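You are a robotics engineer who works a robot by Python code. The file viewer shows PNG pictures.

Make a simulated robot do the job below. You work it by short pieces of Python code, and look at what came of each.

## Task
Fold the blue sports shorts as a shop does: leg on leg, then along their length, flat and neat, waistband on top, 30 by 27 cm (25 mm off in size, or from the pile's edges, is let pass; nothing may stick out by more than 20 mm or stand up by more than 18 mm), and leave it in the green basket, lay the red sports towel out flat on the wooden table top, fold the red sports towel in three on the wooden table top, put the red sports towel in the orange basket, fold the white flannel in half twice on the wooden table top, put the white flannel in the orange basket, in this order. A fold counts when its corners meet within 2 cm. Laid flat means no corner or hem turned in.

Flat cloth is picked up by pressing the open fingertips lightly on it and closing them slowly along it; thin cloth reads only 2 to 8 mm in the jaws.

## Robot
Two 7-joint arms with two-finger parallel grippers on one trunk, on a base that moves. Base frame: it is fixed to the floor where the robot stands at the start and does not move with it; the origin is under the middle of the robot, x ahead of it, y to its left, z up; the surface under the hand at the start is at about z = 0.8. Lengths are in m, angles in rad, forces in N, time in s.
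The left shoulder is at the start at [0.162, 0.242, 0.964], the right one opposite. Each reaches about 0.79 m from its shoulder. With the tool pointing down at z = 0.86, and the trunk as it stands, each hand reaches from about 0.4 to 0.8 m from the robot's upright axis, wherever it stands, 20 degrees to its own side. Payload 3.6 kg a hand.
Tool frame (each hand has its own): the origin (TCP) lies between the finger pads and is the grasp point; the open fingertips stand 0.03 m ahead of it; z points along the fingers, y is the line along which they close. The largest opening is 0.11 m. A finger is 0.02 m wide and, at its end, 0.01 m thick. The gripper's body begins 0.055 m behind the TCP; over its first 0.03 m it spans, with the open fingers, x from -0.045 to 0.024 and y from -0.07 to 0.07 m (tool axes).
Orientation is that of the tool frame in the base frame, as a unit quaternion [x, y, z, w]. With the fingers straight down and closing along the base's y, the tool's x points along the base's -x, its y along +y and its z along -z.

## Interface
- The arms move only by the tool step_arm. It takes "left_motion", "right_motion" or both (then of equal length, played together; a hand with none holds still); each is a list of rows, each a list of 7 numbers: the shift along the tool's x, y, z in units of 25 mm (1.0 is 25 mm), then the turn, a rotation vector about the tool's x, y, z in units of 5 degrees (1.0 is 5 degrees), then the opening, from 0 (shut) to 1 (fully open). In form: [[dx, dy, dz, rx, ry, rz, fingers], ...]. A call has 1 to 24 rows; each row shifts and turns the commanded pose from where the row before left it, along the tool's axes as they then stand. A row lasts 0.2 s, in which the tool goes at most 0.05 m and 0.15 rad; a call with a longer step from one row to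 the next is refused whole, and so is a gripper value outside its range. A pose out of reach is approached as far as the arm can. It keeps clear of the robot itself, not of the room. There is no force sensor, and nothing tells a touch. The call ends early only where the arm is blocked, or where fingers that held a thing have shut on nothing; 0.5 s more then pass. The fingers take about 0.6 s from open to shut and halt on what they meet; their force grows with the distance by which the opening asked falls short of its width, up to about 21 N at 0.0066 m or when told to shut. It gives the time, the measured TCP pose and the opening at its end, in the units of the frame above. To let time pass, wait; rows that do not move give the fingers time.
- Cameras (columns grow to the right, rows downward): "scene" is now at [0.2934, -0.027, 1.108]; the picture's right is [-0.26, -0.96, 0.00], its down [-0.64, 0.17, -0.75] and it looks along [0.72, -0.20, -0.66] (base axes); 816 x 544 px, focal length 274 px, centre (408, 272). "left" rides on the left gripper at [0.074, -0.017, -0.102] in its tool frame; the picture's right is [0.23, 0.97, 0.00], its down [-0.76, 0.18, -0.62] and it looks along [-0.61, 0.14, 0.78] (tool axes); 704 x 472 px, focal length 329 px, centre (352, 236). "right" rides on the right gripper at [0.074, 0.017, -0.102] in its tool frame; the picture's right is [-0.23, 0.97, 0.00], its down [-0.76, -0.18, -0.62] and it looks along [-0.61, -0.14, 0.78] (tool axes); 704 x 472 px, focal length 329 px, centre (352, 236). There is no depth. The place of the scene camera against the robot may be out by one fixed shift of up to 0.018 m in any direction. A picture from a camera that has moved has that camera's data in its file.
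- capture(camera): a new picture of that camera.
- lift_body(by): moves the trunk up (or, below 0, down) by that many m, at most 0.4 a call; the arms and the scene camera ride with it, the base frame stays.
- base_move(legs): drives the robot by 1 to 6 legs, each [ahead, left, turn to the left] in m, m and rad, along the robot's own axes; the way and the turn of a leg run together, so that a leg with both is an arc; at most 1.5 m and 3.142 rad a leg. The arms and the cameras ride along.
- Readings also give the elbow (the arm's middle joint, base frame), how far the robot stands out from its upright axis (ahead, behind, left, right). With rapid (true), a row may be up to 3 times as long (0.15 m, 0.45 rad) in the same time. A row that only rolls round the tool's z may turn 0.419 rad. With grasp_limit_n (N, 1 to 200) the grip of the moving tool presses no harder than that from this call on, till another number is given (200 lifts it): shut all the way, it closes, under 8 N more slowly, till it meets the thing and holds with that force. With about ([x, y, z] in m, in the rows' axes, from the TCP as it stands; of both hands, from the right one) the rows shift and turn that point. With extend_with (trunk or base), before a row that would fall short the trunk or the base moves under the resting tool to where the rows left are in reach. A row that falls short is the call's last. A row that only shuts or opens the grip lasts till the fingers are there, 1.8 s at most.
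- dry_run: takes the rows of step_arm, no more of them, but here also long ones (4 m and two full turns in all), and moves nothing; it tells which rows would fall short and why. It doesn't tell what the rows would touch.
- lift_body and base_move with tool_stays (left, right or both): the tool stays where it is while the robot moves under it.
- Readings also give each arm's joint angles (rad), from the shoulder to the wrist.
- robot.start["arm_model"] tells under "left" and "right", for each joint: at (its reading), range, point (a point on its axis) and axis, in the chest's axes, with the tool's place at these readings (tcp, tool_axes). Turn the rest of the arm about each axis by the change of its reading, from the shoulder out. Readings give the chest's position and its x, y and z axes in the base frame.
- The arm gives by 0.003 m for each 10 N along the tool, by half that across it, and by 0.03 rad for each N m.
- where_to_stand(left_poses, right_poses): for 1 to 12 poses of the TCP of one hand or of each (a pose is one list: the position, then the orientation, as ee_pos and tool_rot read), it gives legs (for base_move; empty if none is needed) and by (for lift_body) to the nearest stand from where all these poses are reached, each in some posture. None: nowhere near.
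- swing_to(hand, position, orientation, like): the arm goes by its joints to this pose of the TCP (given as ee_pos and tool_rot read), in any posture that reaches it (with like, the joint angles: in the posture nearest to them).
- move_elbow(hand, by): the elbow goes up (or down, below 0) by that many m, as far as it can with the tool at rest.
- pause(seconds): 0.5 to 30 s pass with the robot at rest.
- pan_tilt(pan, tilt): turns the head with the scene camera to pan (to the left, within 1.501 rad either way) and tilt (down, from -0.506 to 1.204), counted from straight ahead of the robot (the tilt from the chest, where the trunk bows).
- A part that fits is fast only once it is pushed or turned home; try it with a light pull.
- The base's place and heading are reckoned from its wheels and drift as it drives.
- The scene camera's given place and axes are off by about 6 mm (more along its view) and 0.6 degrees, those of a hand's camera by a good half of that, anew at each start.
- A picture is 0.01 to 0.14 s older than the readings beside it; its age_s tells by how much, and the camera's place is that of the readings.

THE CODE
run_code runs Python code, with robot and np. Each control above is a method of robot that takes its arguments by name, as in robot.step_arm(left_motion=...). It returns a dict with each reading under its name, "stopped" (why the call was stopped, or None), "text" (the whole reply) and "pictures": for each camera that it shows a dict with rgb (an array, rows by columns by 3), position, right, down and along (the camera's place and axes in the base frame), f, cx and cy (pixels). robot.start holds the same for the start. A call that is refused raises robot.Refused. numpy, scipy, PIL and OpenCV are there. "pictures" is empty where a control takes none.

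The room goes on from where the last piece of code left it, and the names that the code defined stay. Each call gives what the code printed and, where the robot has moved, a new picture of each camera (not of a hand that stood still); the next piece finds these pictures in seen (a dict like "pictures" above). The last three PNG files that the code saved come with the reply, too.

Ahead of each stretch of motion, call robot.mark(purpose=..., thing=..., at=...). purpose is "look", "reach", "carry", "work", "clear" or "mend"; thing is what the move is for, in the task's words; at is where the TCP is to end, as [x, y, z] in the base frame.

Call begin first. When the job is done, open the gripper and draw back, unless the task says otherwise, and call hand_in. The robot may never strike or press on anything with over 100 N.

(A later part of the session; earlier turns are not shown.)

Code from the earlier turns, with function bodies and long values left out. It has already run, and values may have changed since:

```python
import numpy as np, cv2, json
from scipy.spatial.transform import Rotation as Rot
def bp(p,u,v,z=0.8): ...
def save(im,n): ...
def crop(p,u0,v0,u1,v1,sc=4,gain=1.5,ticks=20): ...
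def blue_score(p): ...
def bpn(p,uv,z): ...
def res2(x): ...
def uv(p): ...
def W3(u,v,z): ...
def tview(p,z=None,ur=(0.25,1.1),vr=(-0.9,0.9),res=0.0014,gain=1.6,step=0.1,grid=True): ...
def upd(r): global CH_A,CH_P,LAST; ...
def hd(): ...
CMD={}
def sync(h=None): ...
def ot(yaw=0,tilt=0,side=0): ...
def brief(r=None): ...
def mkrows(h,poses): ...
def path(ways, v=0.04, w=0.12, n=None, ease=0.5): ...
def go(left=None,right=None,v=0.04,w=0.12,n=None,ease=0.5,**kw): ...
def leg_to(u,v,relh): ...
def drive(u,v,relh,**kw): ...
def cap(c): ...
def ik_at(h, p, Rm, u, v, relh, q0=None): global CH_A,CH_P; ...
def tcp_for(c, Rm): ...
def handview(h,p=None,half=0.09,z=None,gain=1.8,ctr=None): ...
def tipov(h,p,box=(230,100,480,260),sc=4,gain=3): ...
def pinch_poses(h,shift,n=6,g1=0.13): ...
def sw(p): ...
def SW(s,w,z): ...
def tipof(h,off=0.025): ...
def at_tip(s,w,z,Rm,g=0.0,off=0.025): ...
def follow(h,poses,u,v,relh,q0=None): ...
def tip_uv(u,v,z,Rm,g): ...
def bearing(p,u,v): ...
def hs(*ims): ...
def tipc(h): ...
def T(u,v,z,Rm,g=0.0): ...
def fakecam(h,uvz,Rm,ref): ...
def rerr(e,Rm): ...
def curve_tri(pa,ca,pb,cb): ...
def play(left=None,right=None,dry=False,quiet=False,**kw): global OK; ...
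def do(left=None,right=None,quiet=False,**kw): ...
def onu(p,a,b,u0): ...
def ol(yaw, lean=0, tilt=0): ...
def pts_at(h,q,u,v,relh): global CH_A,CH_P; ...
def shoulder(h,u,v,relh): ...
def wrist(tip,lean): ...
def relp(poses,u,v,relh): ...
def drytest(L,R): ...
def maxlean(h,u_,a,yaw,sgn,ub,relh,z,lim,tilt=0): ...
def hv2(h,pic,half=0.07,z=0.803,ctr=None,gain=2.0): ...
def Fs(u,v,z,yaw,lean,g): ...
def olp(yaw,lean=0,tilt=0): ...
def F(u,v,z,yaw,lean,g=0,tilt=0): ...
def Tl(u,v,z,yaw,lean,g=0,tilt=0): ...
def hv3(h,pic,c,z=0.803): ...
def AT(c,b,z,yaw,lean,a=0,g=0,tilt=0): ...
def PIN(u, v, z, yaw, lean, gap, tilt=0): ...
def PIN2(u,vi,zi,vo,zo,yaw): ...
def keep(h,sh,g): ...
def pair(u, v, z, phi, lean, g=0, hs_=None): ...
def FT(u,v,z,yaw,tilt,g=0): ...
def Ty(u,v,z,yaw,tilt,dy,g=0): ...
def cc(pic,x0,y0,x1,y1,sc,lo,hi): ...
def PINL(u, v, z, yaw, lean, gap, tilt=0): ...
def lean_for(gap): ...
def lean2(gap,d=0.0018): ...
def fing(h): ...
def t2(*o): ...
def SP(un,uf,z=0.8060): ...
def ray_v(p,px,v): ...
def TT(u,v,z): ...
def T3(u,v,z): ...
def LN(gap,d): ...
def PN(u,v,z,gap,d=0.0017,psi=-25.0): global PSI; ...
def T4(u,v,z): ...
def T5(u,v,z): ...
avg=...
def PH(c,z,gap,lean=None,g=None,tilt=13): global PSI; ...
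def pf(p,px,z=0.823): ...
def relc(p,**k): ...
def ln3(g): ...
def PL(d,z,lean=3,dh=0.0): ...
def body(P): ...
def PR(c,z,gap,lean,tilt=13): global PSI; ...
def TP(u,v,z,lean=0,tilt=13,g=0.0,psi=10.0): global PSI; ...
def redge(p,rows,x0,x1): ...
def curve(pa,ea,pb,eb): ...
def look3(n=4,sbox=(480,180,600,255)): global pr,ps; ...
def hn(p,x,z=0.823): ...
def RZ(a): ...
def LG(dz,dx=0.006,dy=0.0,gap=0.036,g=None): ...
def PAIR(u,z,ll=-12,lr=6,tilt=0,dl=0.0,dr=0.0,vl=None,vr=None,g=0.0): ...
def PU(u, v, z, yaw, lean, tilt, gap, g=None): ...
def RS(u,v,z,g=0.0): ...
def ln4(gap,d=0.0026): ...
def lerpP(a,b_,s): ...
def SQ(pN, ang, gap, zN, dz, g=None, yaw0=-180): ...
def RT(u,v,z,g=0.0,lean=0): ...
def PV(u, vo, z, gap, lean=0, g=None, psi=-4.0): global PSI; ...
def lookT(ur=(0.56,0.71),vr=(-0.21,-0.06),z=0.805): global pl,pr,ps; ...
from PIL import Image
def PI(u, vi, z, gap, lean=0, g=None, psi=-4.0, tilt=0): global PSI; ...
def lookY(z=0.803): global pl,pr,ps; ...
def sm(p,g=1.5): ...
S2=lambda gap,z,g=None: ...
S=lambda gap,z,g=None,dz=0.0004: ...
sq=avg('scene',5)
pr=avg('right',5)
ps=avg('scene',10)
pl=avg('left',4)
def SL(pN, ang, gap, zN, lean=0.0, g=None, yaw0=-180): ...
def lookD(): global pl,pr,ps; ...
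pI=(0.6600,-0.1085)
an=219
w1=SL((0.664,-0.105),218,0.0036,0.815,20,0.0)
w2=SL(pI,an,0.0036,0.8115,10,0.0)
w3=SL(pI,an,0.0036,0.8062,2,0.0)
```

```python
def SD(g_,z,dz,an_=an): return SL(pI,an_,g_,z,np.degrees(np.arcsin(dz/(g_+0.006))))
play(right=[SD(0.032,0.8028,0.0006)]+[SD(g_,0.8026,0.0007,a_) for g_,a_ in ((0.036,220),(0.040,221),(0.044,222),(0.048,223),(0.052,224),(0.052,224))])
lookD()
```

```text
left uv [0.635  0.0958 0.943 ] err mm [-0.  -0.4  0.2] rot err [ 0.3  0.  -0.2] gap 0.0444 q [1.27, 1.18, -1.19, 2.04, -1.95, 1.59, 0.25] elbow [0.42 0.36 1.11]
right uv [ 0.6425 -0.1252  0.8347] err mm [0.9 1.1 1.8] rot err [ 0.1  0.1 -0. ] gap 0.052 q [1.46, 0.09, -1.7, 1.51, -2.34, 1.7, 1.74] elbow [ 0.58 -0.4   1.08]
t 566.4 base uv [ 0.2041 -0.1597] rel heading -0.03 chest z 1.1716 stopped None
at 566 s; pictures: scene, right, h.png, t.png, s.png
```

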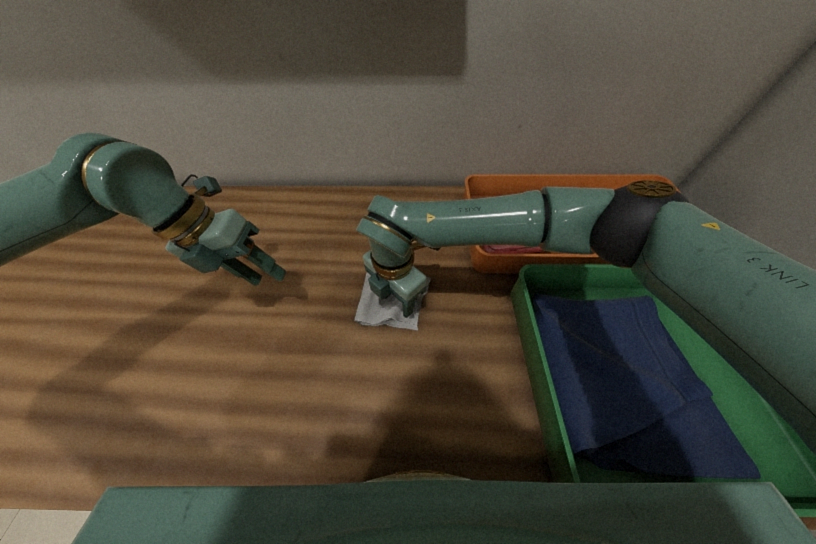

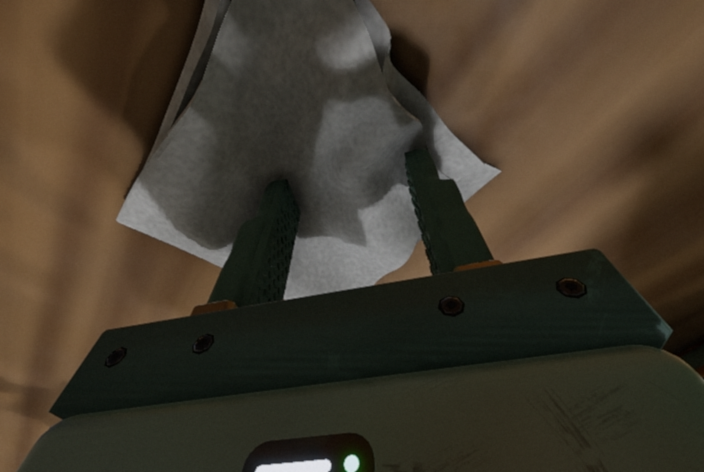

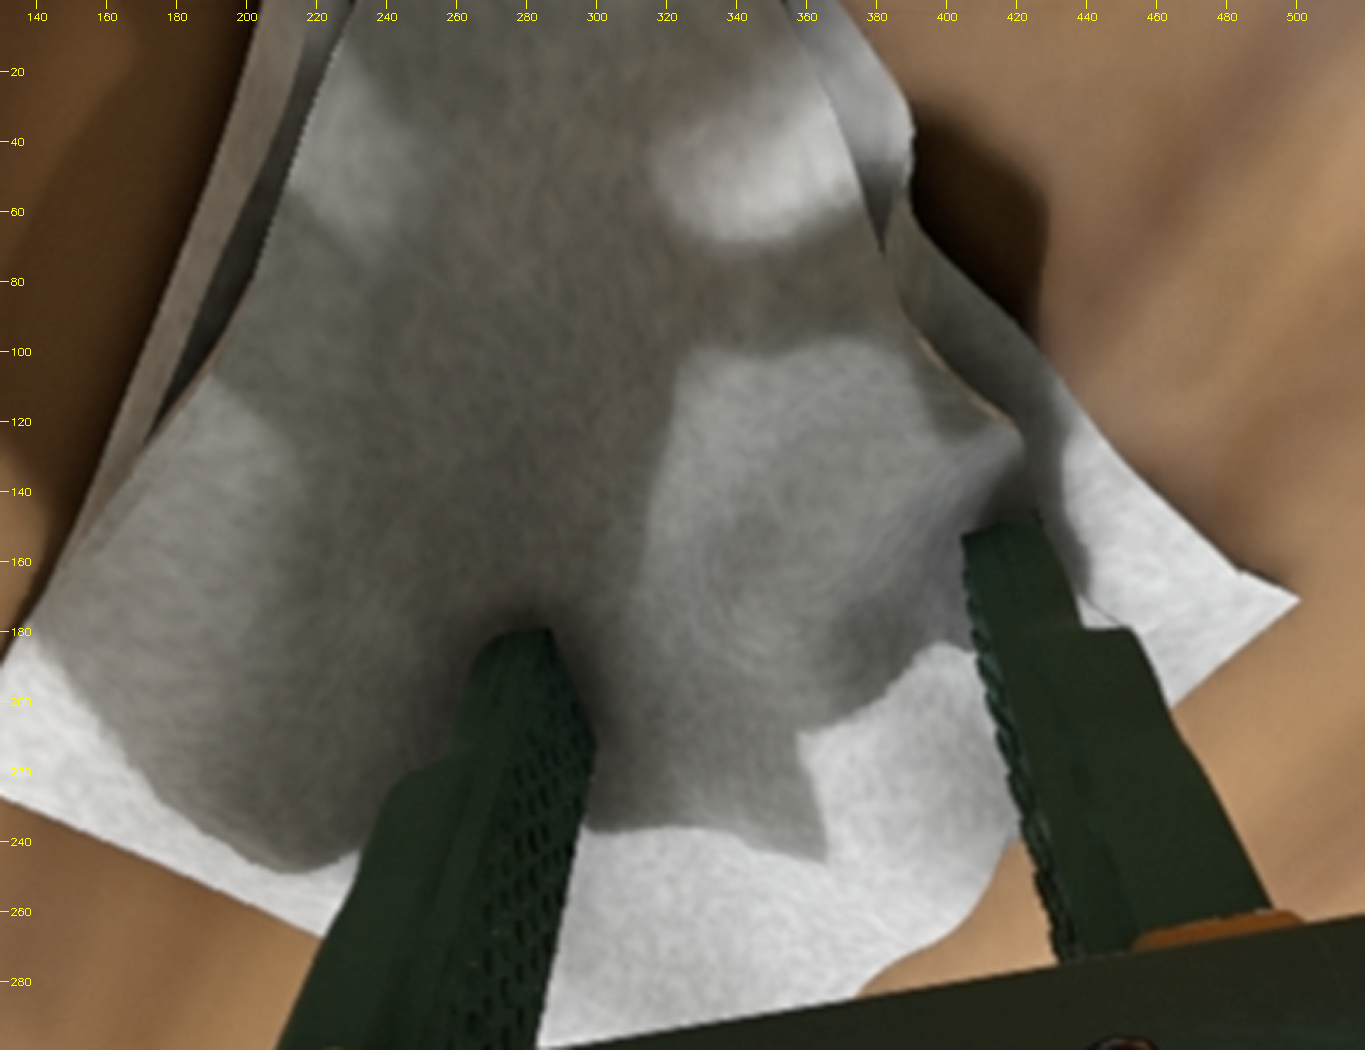

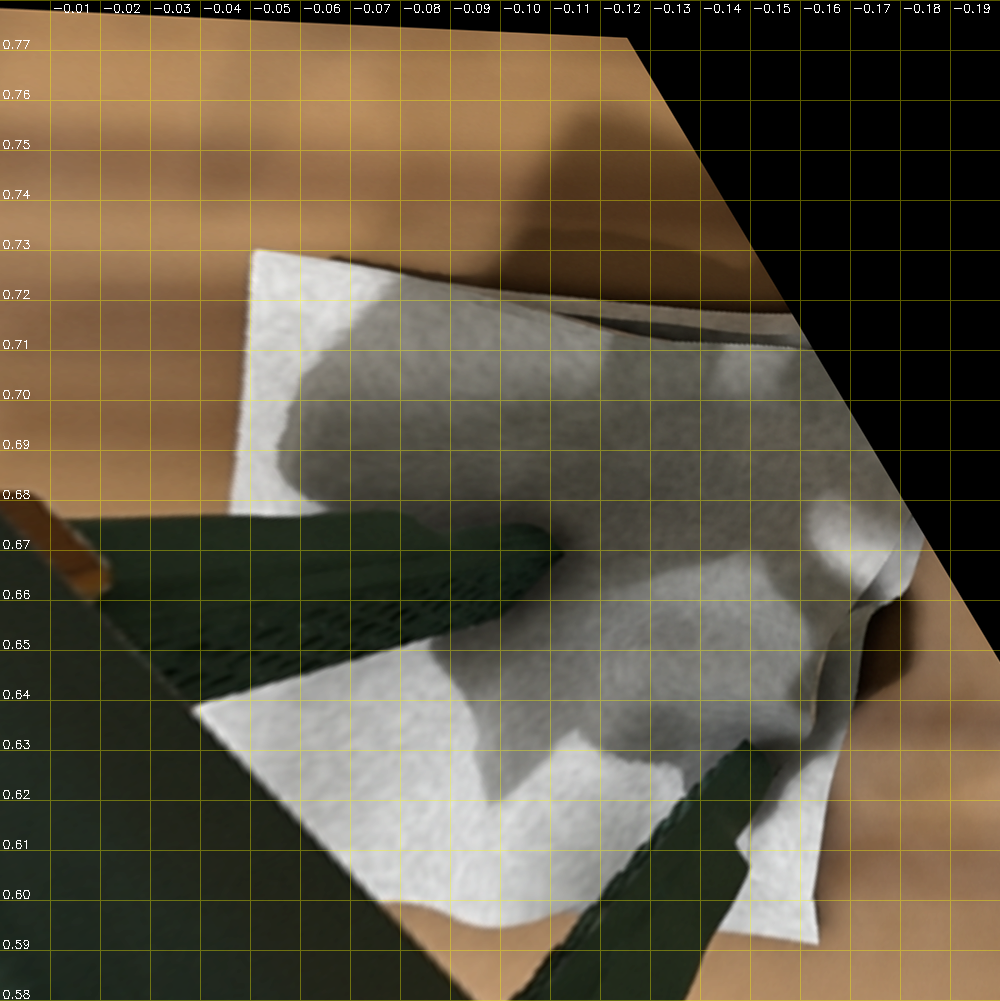

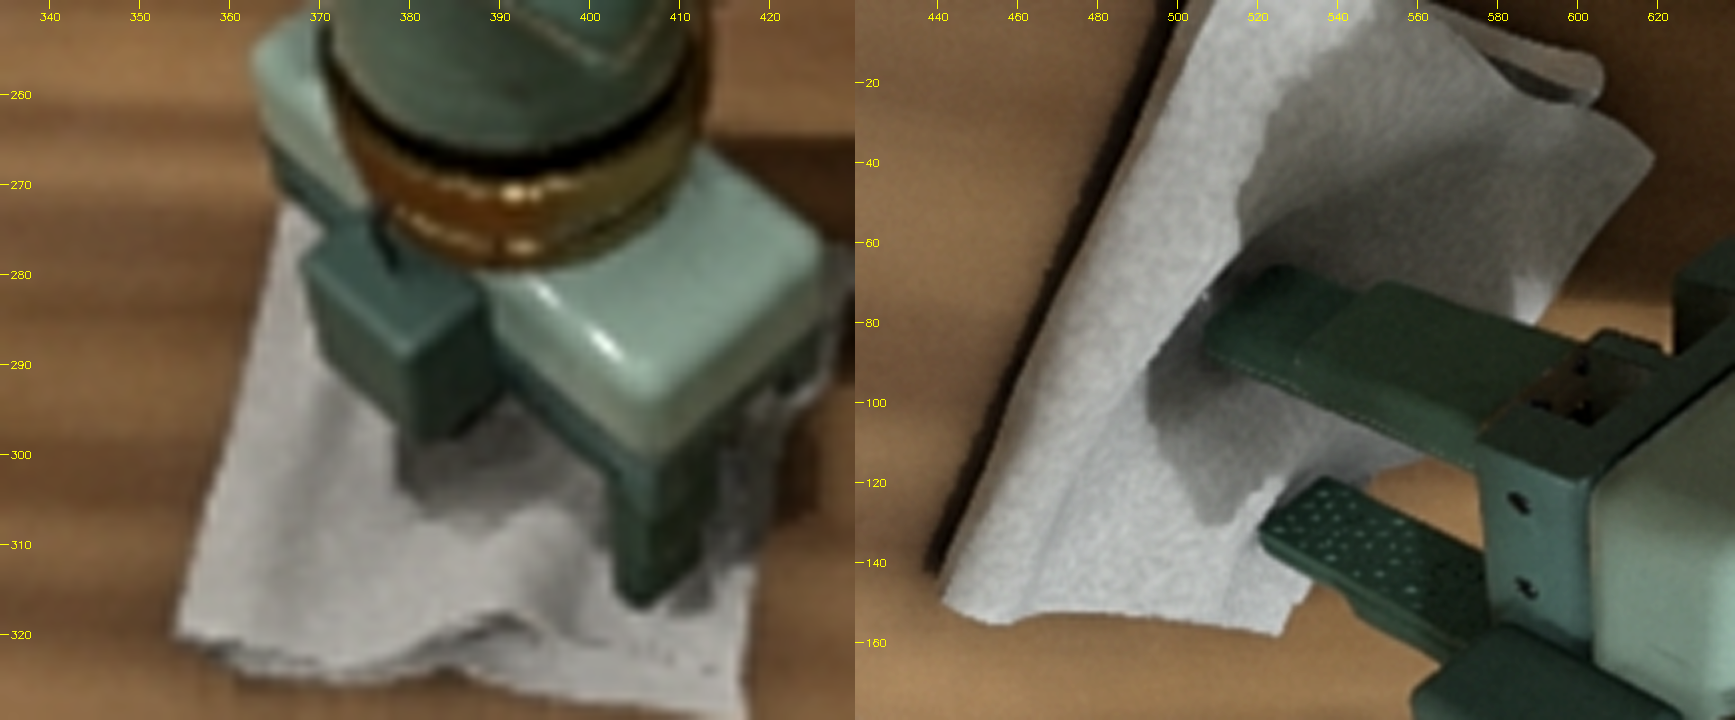

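```python
w=[SL(pI,224,0.052,0.814),SL((0.675,-0.108),224,0.052,0.835),SL((0.700,-0.118),224,0.052,0.858)]
robot.mark(purpose='mend',thing='white flannel',at=[float(x) for x in w[-1][0]])
do(right=w,v=0.012)
def lookE(ur=(0.57,0.75),vr=(-0.22,-0.02)):
    global pr,ps,pl
    pr=avg('right',5); ps=avg('scene',10); pl=avg('left',4)
    save(crop(pr,150,0,560,310,sc=3.3,gain=1.5),'h.png')
    save(tview(pr,0.804,ur,vr,res=0.0002,step=0.01,gain=1.5),'t.png')
    save(np.hstack([cc(ps,345,258,440,338,9,0,200),crop(pl,420,0,640,180,sc=4,gain=1.3)]),'s.png')
lookE()
```

```text
left uv [0.6351 0.0958 0.943 ] err mm [ 0.1 -0.5  0.2] rot err [ 0.3  0.  -0.2] gap 0.0444 q [1.27, 1.18, -1.19, 2.04, -1.95, 1.59, 0.25] elbow [0.42 0.36 1.11]
right uv [ 0.6818 -0.136   0.8889] err mm [0.5 0.1 0.9] rot err [ 0.  0. -0.] gap 0.0524 q [1.57, 0.12, -1.65, 1.46, -2.26, 1.75, 1.62] elbow [ 0.59 -0.41  1.12]
t 568.1 base uv [ 0.2041 -0.1597] rel heading -0.03 chest z 1.1716 stopped None
at 568 s; pictures: scene, right, h.png, t.png, s.png
```

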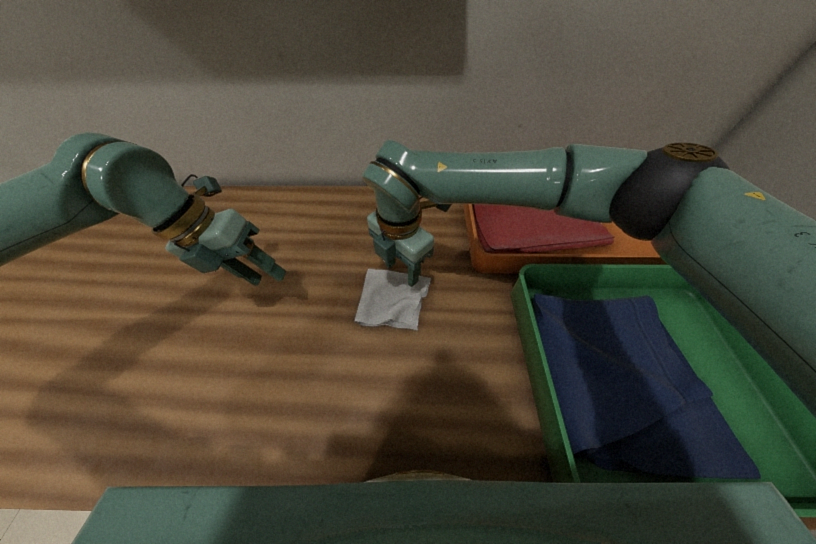

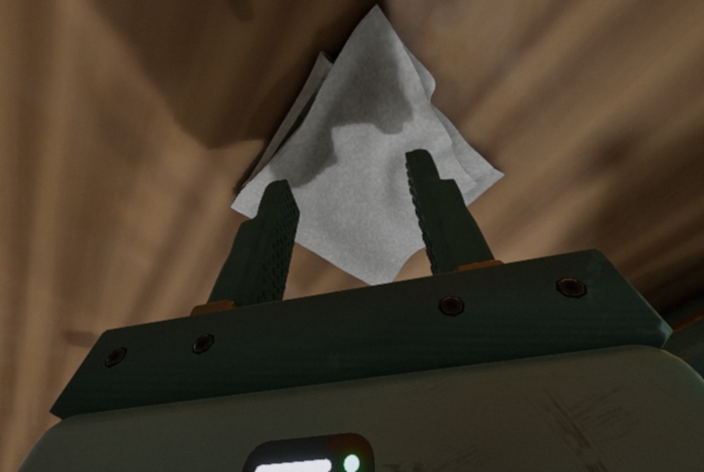

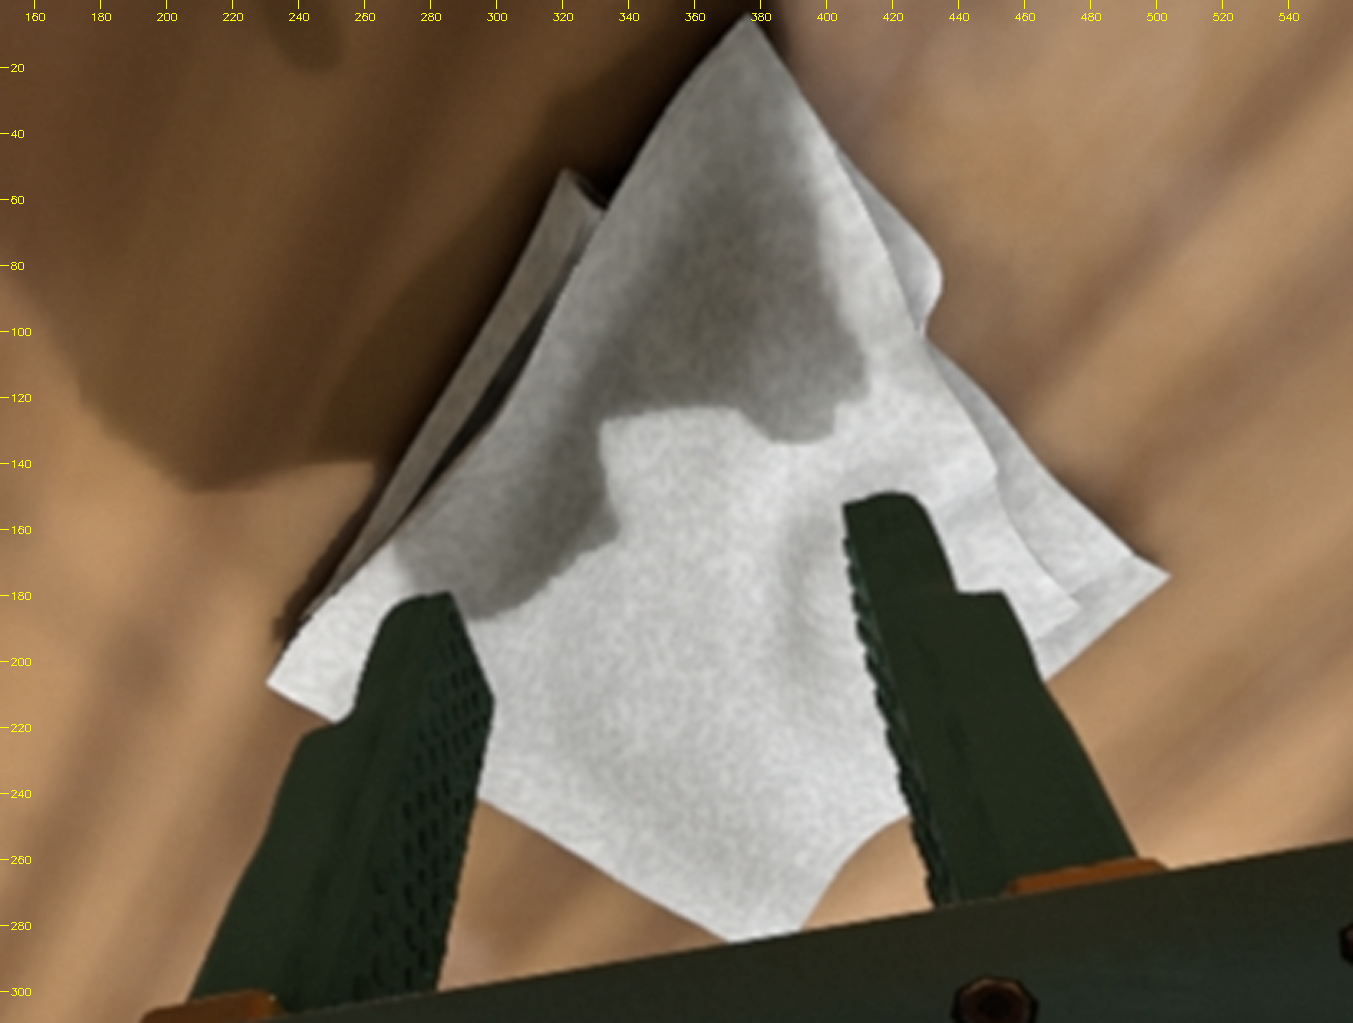

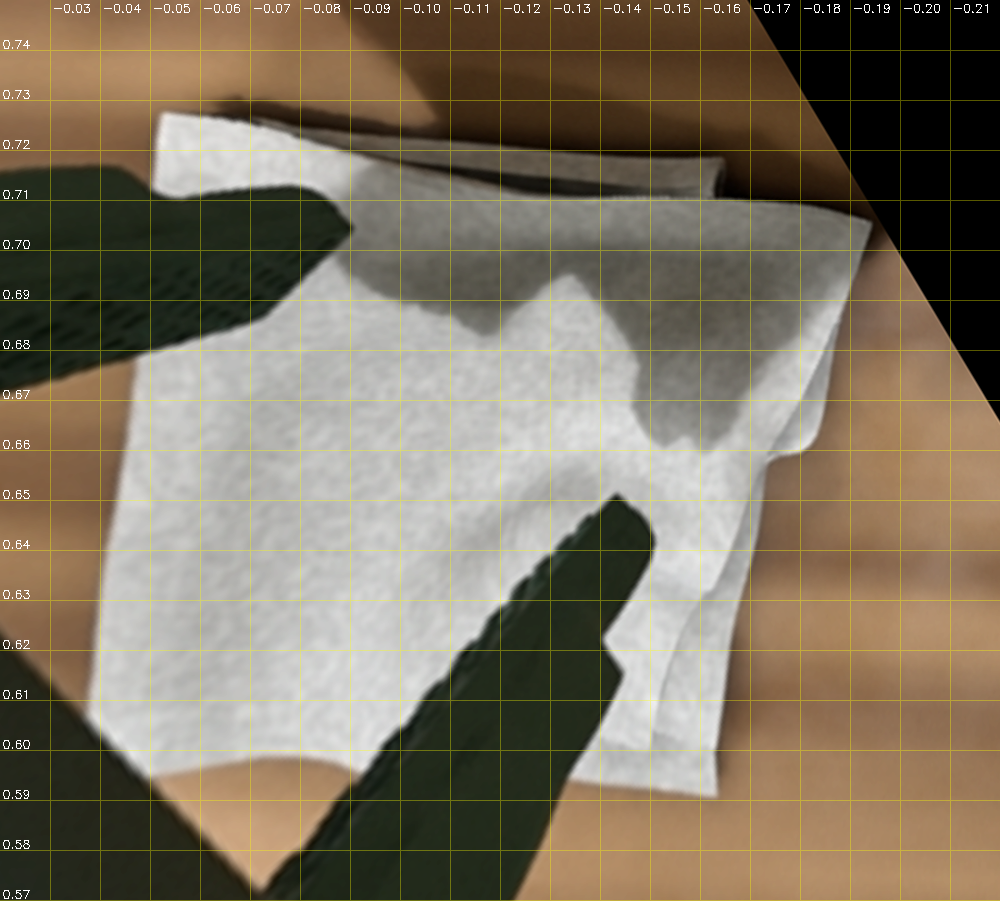

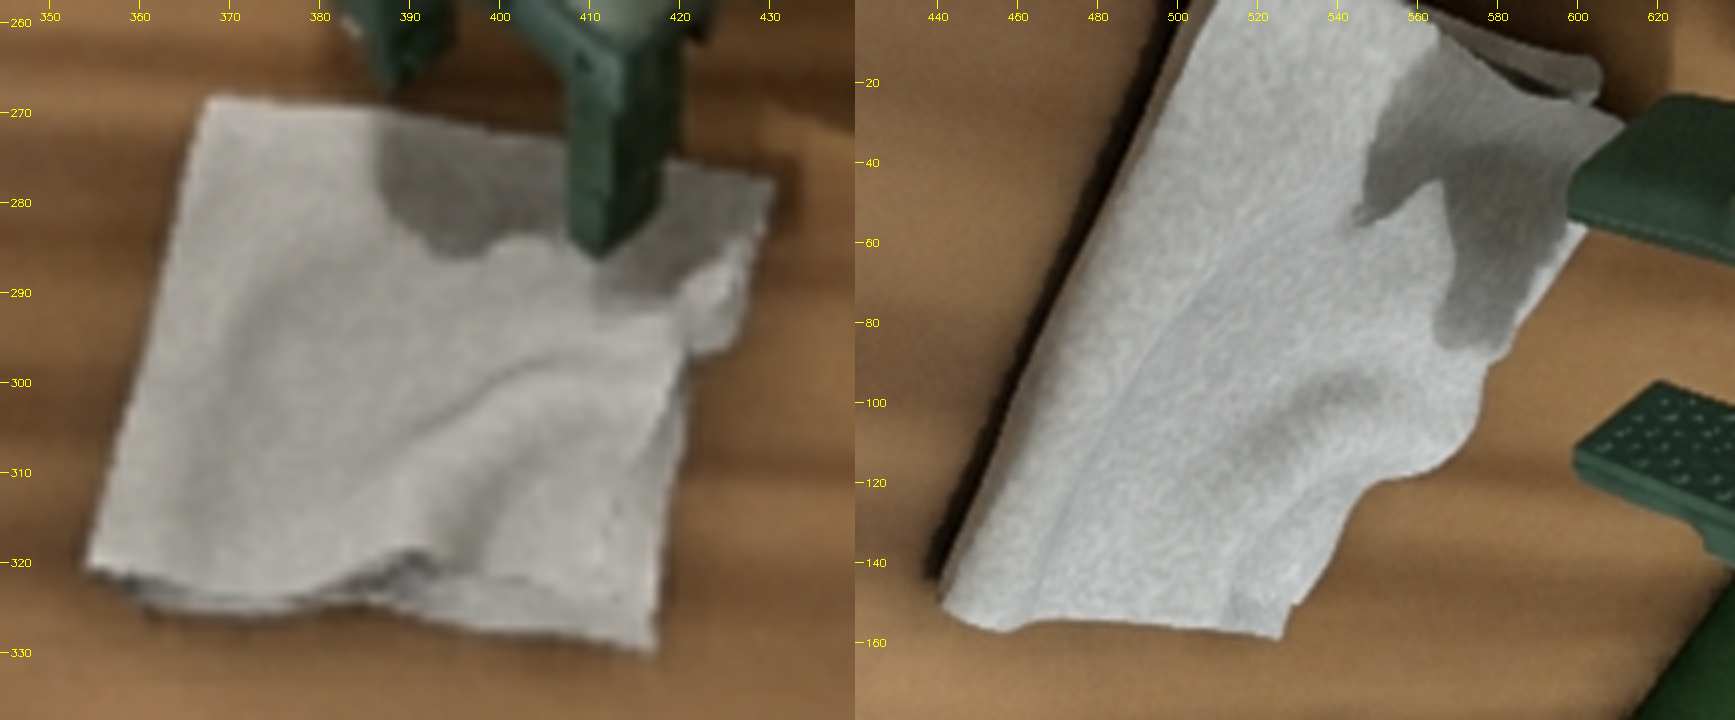

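```python
pr_e,ps_e,pl_e=pr,ps,pl
print('far-left',t2((pr,231,206.5),(ps,367.5,268.3)),'up end',t2((pr,376.5,4),(ps,430.5,277.5)),'low end',t2((pr,322,51),(pl,606,18)))
print('L now',np.round(uv(CMD['left'][0]+0.03*CMD['left'][1][:,2]),3),np.round([uv(CMD['left'][1][:,i]) for i in range(3)],2))
pF=(0.7105,-0.151)
RP=lambda z,gap=0.091,dz=0.0018,p=None: SQ(pF if p is None else p,180.5,gap,z,dz)
LP=lambda v,z,u=0.705,ln=-45: Tl(u,v,z,180,ln,0.0)
Rw=[SQ((0.712,-0.140),203,0.075,0.852,0),RP(0.828)]
Lw=[Tl(0.675,0.02,0.885,180,-48,0.15),LP(-0.075,0.845)]
go(left=Lw,right=Rw,v=0.03,w=0.12,dry=True); print(OK)
go(left=Lw+[LP(-0.100,0.812),LP(-0.070,0.811)],right=Rw+[RP(0.80),RP(0.80)],v=0.03,w=0.12,dry=True); print(OK)
print('R body',np.round(body(RP(0.802)),3).tolist()); print('L body',np.round(body(LP(-0.100,0.811)),3).tolist())
```

```text
far-left (array([ 0.7277, -0.0572,  0.8103]), [array([-1.2,  0.7]), array([0.2, 0.3])]) up end (array([ 0.7056, -0.1951,  0.8046]), [array([ 1.2, -1.6]), array([-0.3, -0. ])]) low end (array([ 0.7158, -0.1665,  0.8122]), [array([4.5, 2.9]), array([ 1.8, -3.5])])
L now [0.635 0.085 0.915] [[ 1.   -0.08  0.03]
 [-0.09 -0.92  0.37]
 [ 0.   -0.37 -0.93]]
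True
True
R body [[0.736, -0.106, 0.887], [0.737, -0.106, 0.917], [0.596, -0.107, 0.889], [0.597, -0.107, 0.919], [0.737, -0.175, 0.887], [0.737, -0.175, 0.917], [0.597, -0.176, 0.889], [0.597, -0.176, 0.919]]
L body [[0.66, 0.01, 0.822], [0.66, 0.031, 0.843], [0.66, -0.089, 0.921], [0.66, -0.068, 0.942], [0.729, 0.01, 0.822], [0.729, 0.031, 0.843], [0.729, -0.089, 0.921], [0.729, -0.068, 0.942]]
at 568 s; pictures: scene
```

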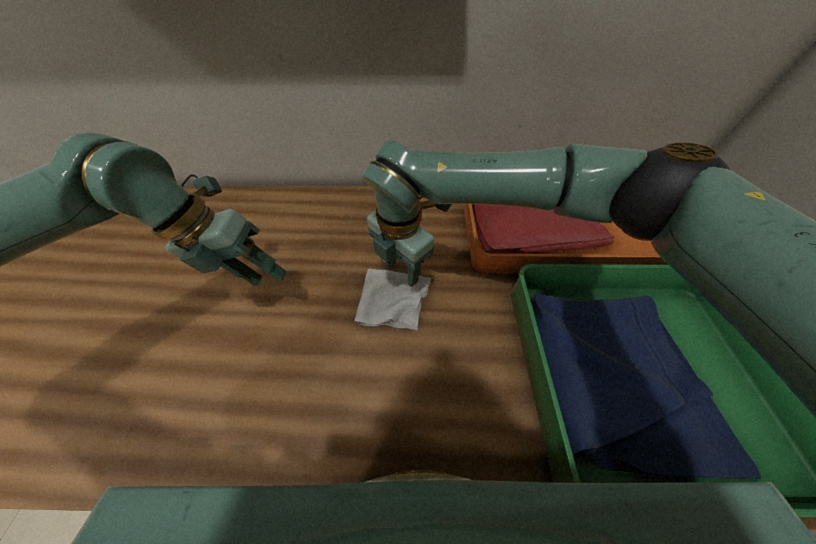

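```python
robot.mark(purpose='mend',thing='white flannel',at=[float(x) for x in RP(0.801)[0]])
do(left=Lw,right=Rw,v=0.03,w=0.12)
def lookF(ur=(0.57,0.75),vr=(-0.22,-0.02)):
    global pr,ps,pl
    pr=avg('right',5); ps=avg('scene',10); pl=avg('left',4)
    save(np.hstack([crop(pr,180,70,560,310,sc=2.5,gain=1.6),crop(pl,230,70,560,310,sc=2.5,gain=1.5)]),'h.png')
    save(np.hstack([tview(pr,0.804,ur,vr,res=0.00025,step=0.01,gain=1.5),tview(pl,0.806,ur,vr,res=0.00025,step=0.01,gain=1.5)]),'t.png')
    save(cc(ps,335,245,445,338,11,0,200),'s.png')
lookF()
```

```text
left uv [ 0.7046 -0.0543  0.8669] err mm [-0.4 -0.5  0.7] rot err [-0.  -0.2  0.1] gap 0.0 q [1.07, 0.74, -1.17, 1.65, -1.76, 1.17, 0.3] elbow [0.49 0.27 1.02]
right uv [ 0.666  -0.1508  0.8595] err mm [0.5 0.6 0.7] rot err [ 0.1 -0.2 -0.2] gap 0.0914 q [1.41, 0.17, -1.55, 1.53, -2.45, 1.85, 2.34] elbow [ 0.58 -0.43  1.07]
t 570.5 base uv [ 0.2041 -0.1597] rel heading -0.03 chest z 1.1717 stopped None
at 571 s; pictures: scene, right, left, h.png, t.png, s.png
```

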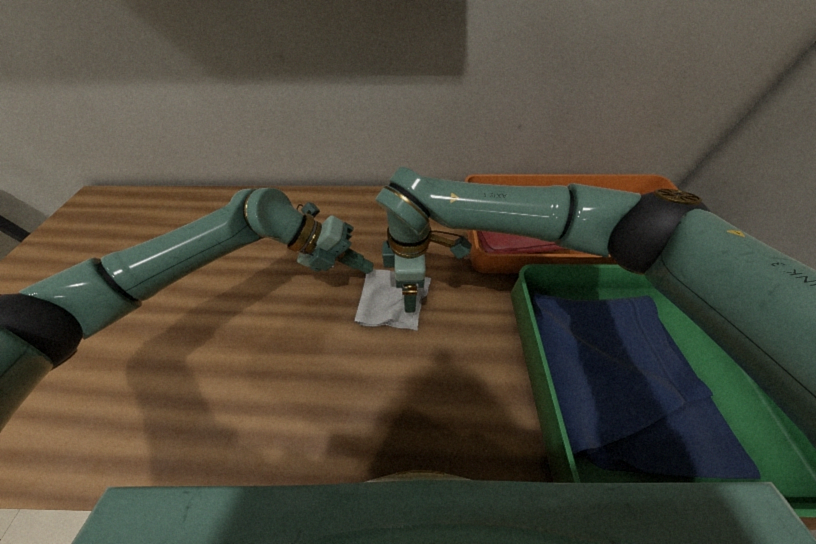

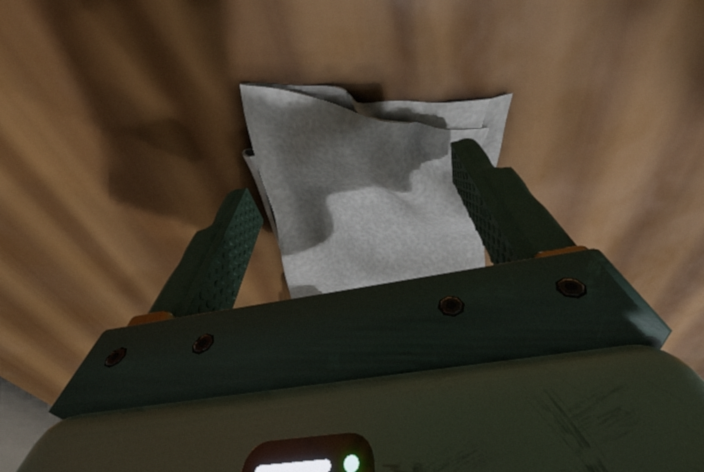

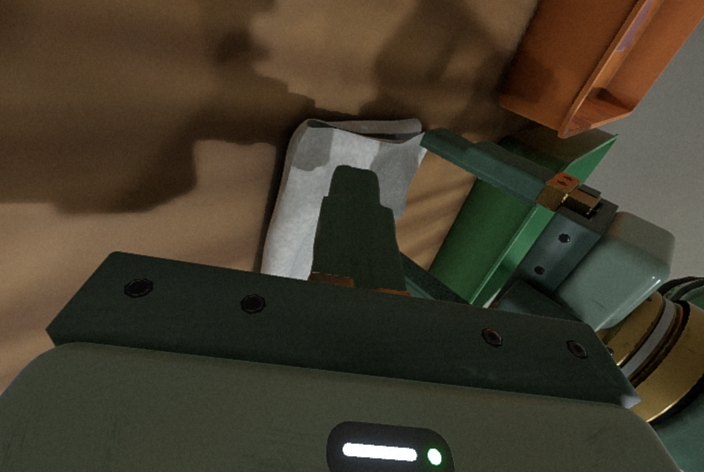

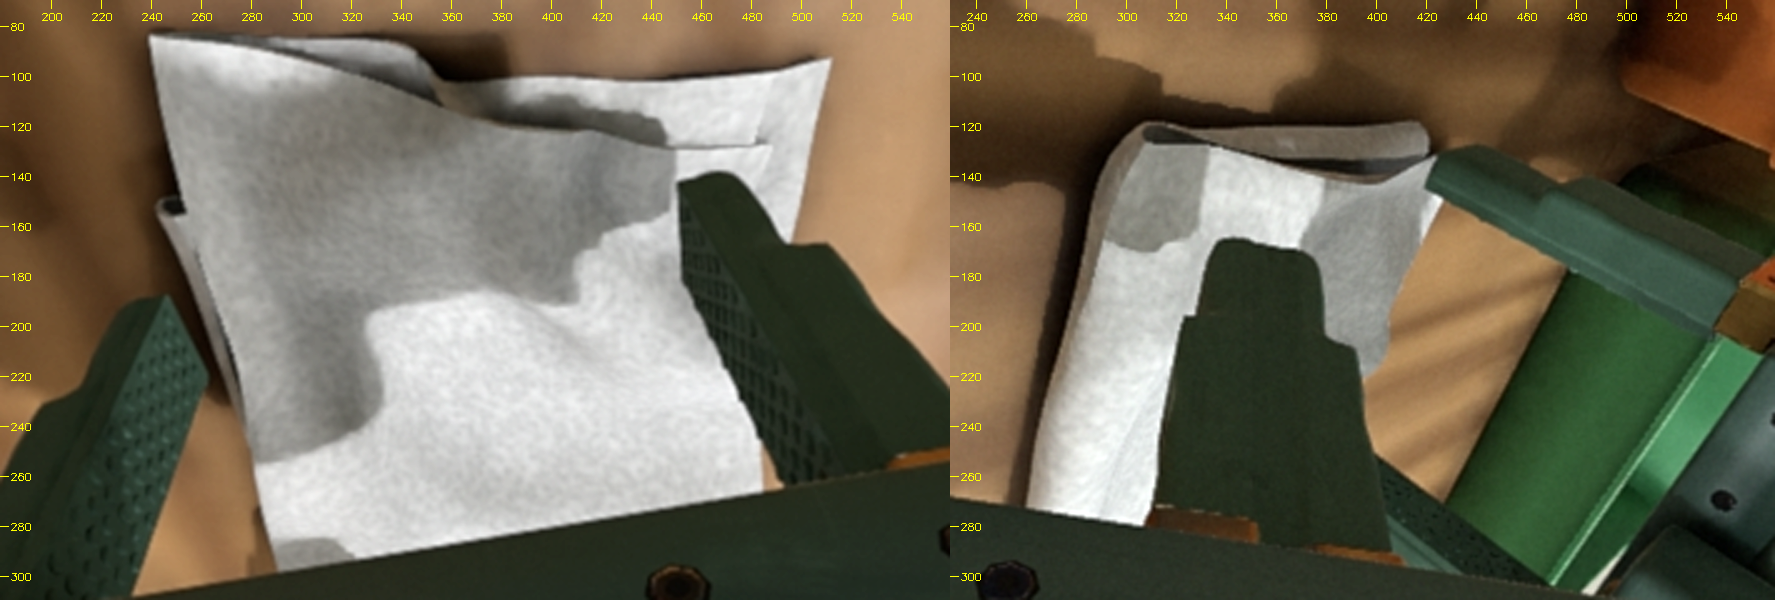

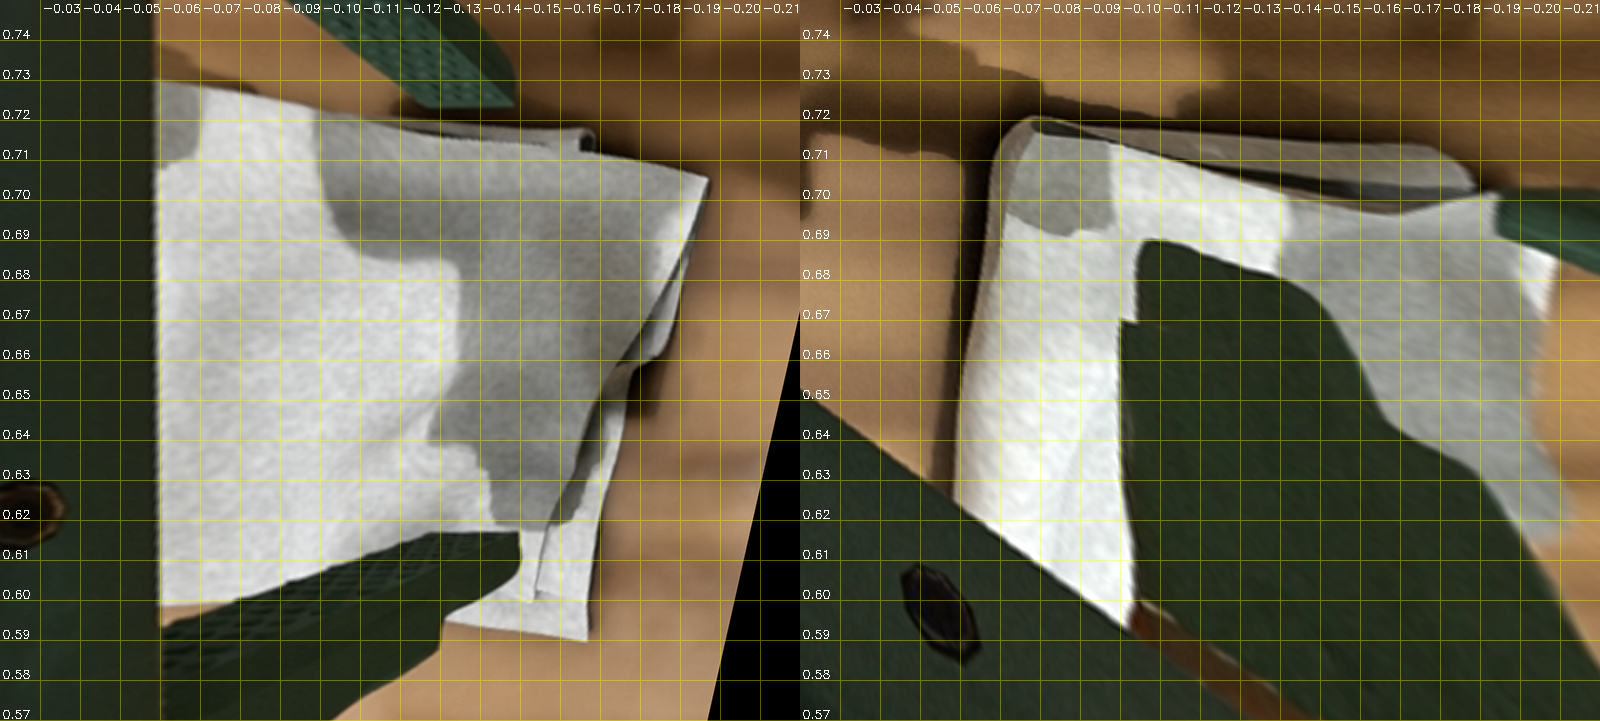

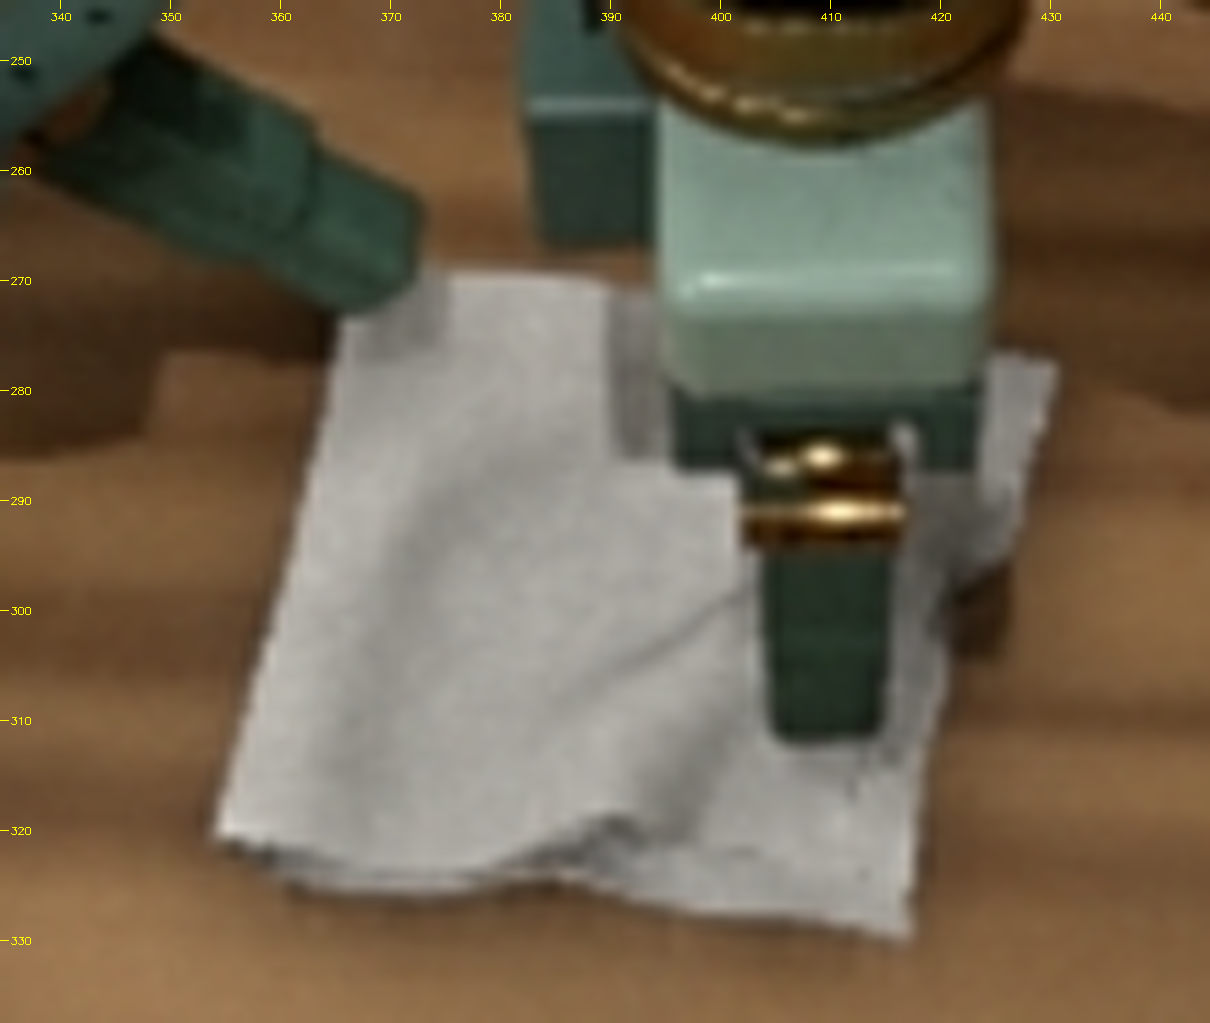

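```python
pF=(0.709,-0.152)
LP=lambda v,z,u=0.707,ln=-46: Tl(u,v,z,180,ln,0.0)
robot.mark(purpose='mend',thing='white flannel',at=[float(x) for x in LP(-0.096,0.8095)[0]])
do(right=[RP(0.812,0.090),RP(0.8030,0.090),RP(0.8002,0.090)],left=[LP(-0.088,0.838),LP(-0.096,0.824),LP(-0.096,0.8105)],v=0.008)
lookF()
```

```text
left uv [ 0.7066 -0.075   0.8351] err mm [-0.4 -0.6  3.8] rot err [-0.3 -0.2  0. ] gap 0.0 q [1.02, 0.66, -1.18, 1.56, -1.76, 1.11, 0.27] elbow [0.49 0.25 1.01]
right uv [ 0.6643 -0.1524  0.8337] err mm [-0.3  0.   2.7] rot err [ 0.1 -0.1 -0.1] gap 0.0884 q [1.36, 0.17, -1.56, 1.49, -2.47, 1.8, 2.33] elbow [ 0.57 -0.42  1.06]
t 572.2 base uv [ 0.2041 -0.1597] rel heading -0.03 chest z 1.1724 stopped None
at 572 s; pictures: scene, right, left, h.png, t.png, s.png
```

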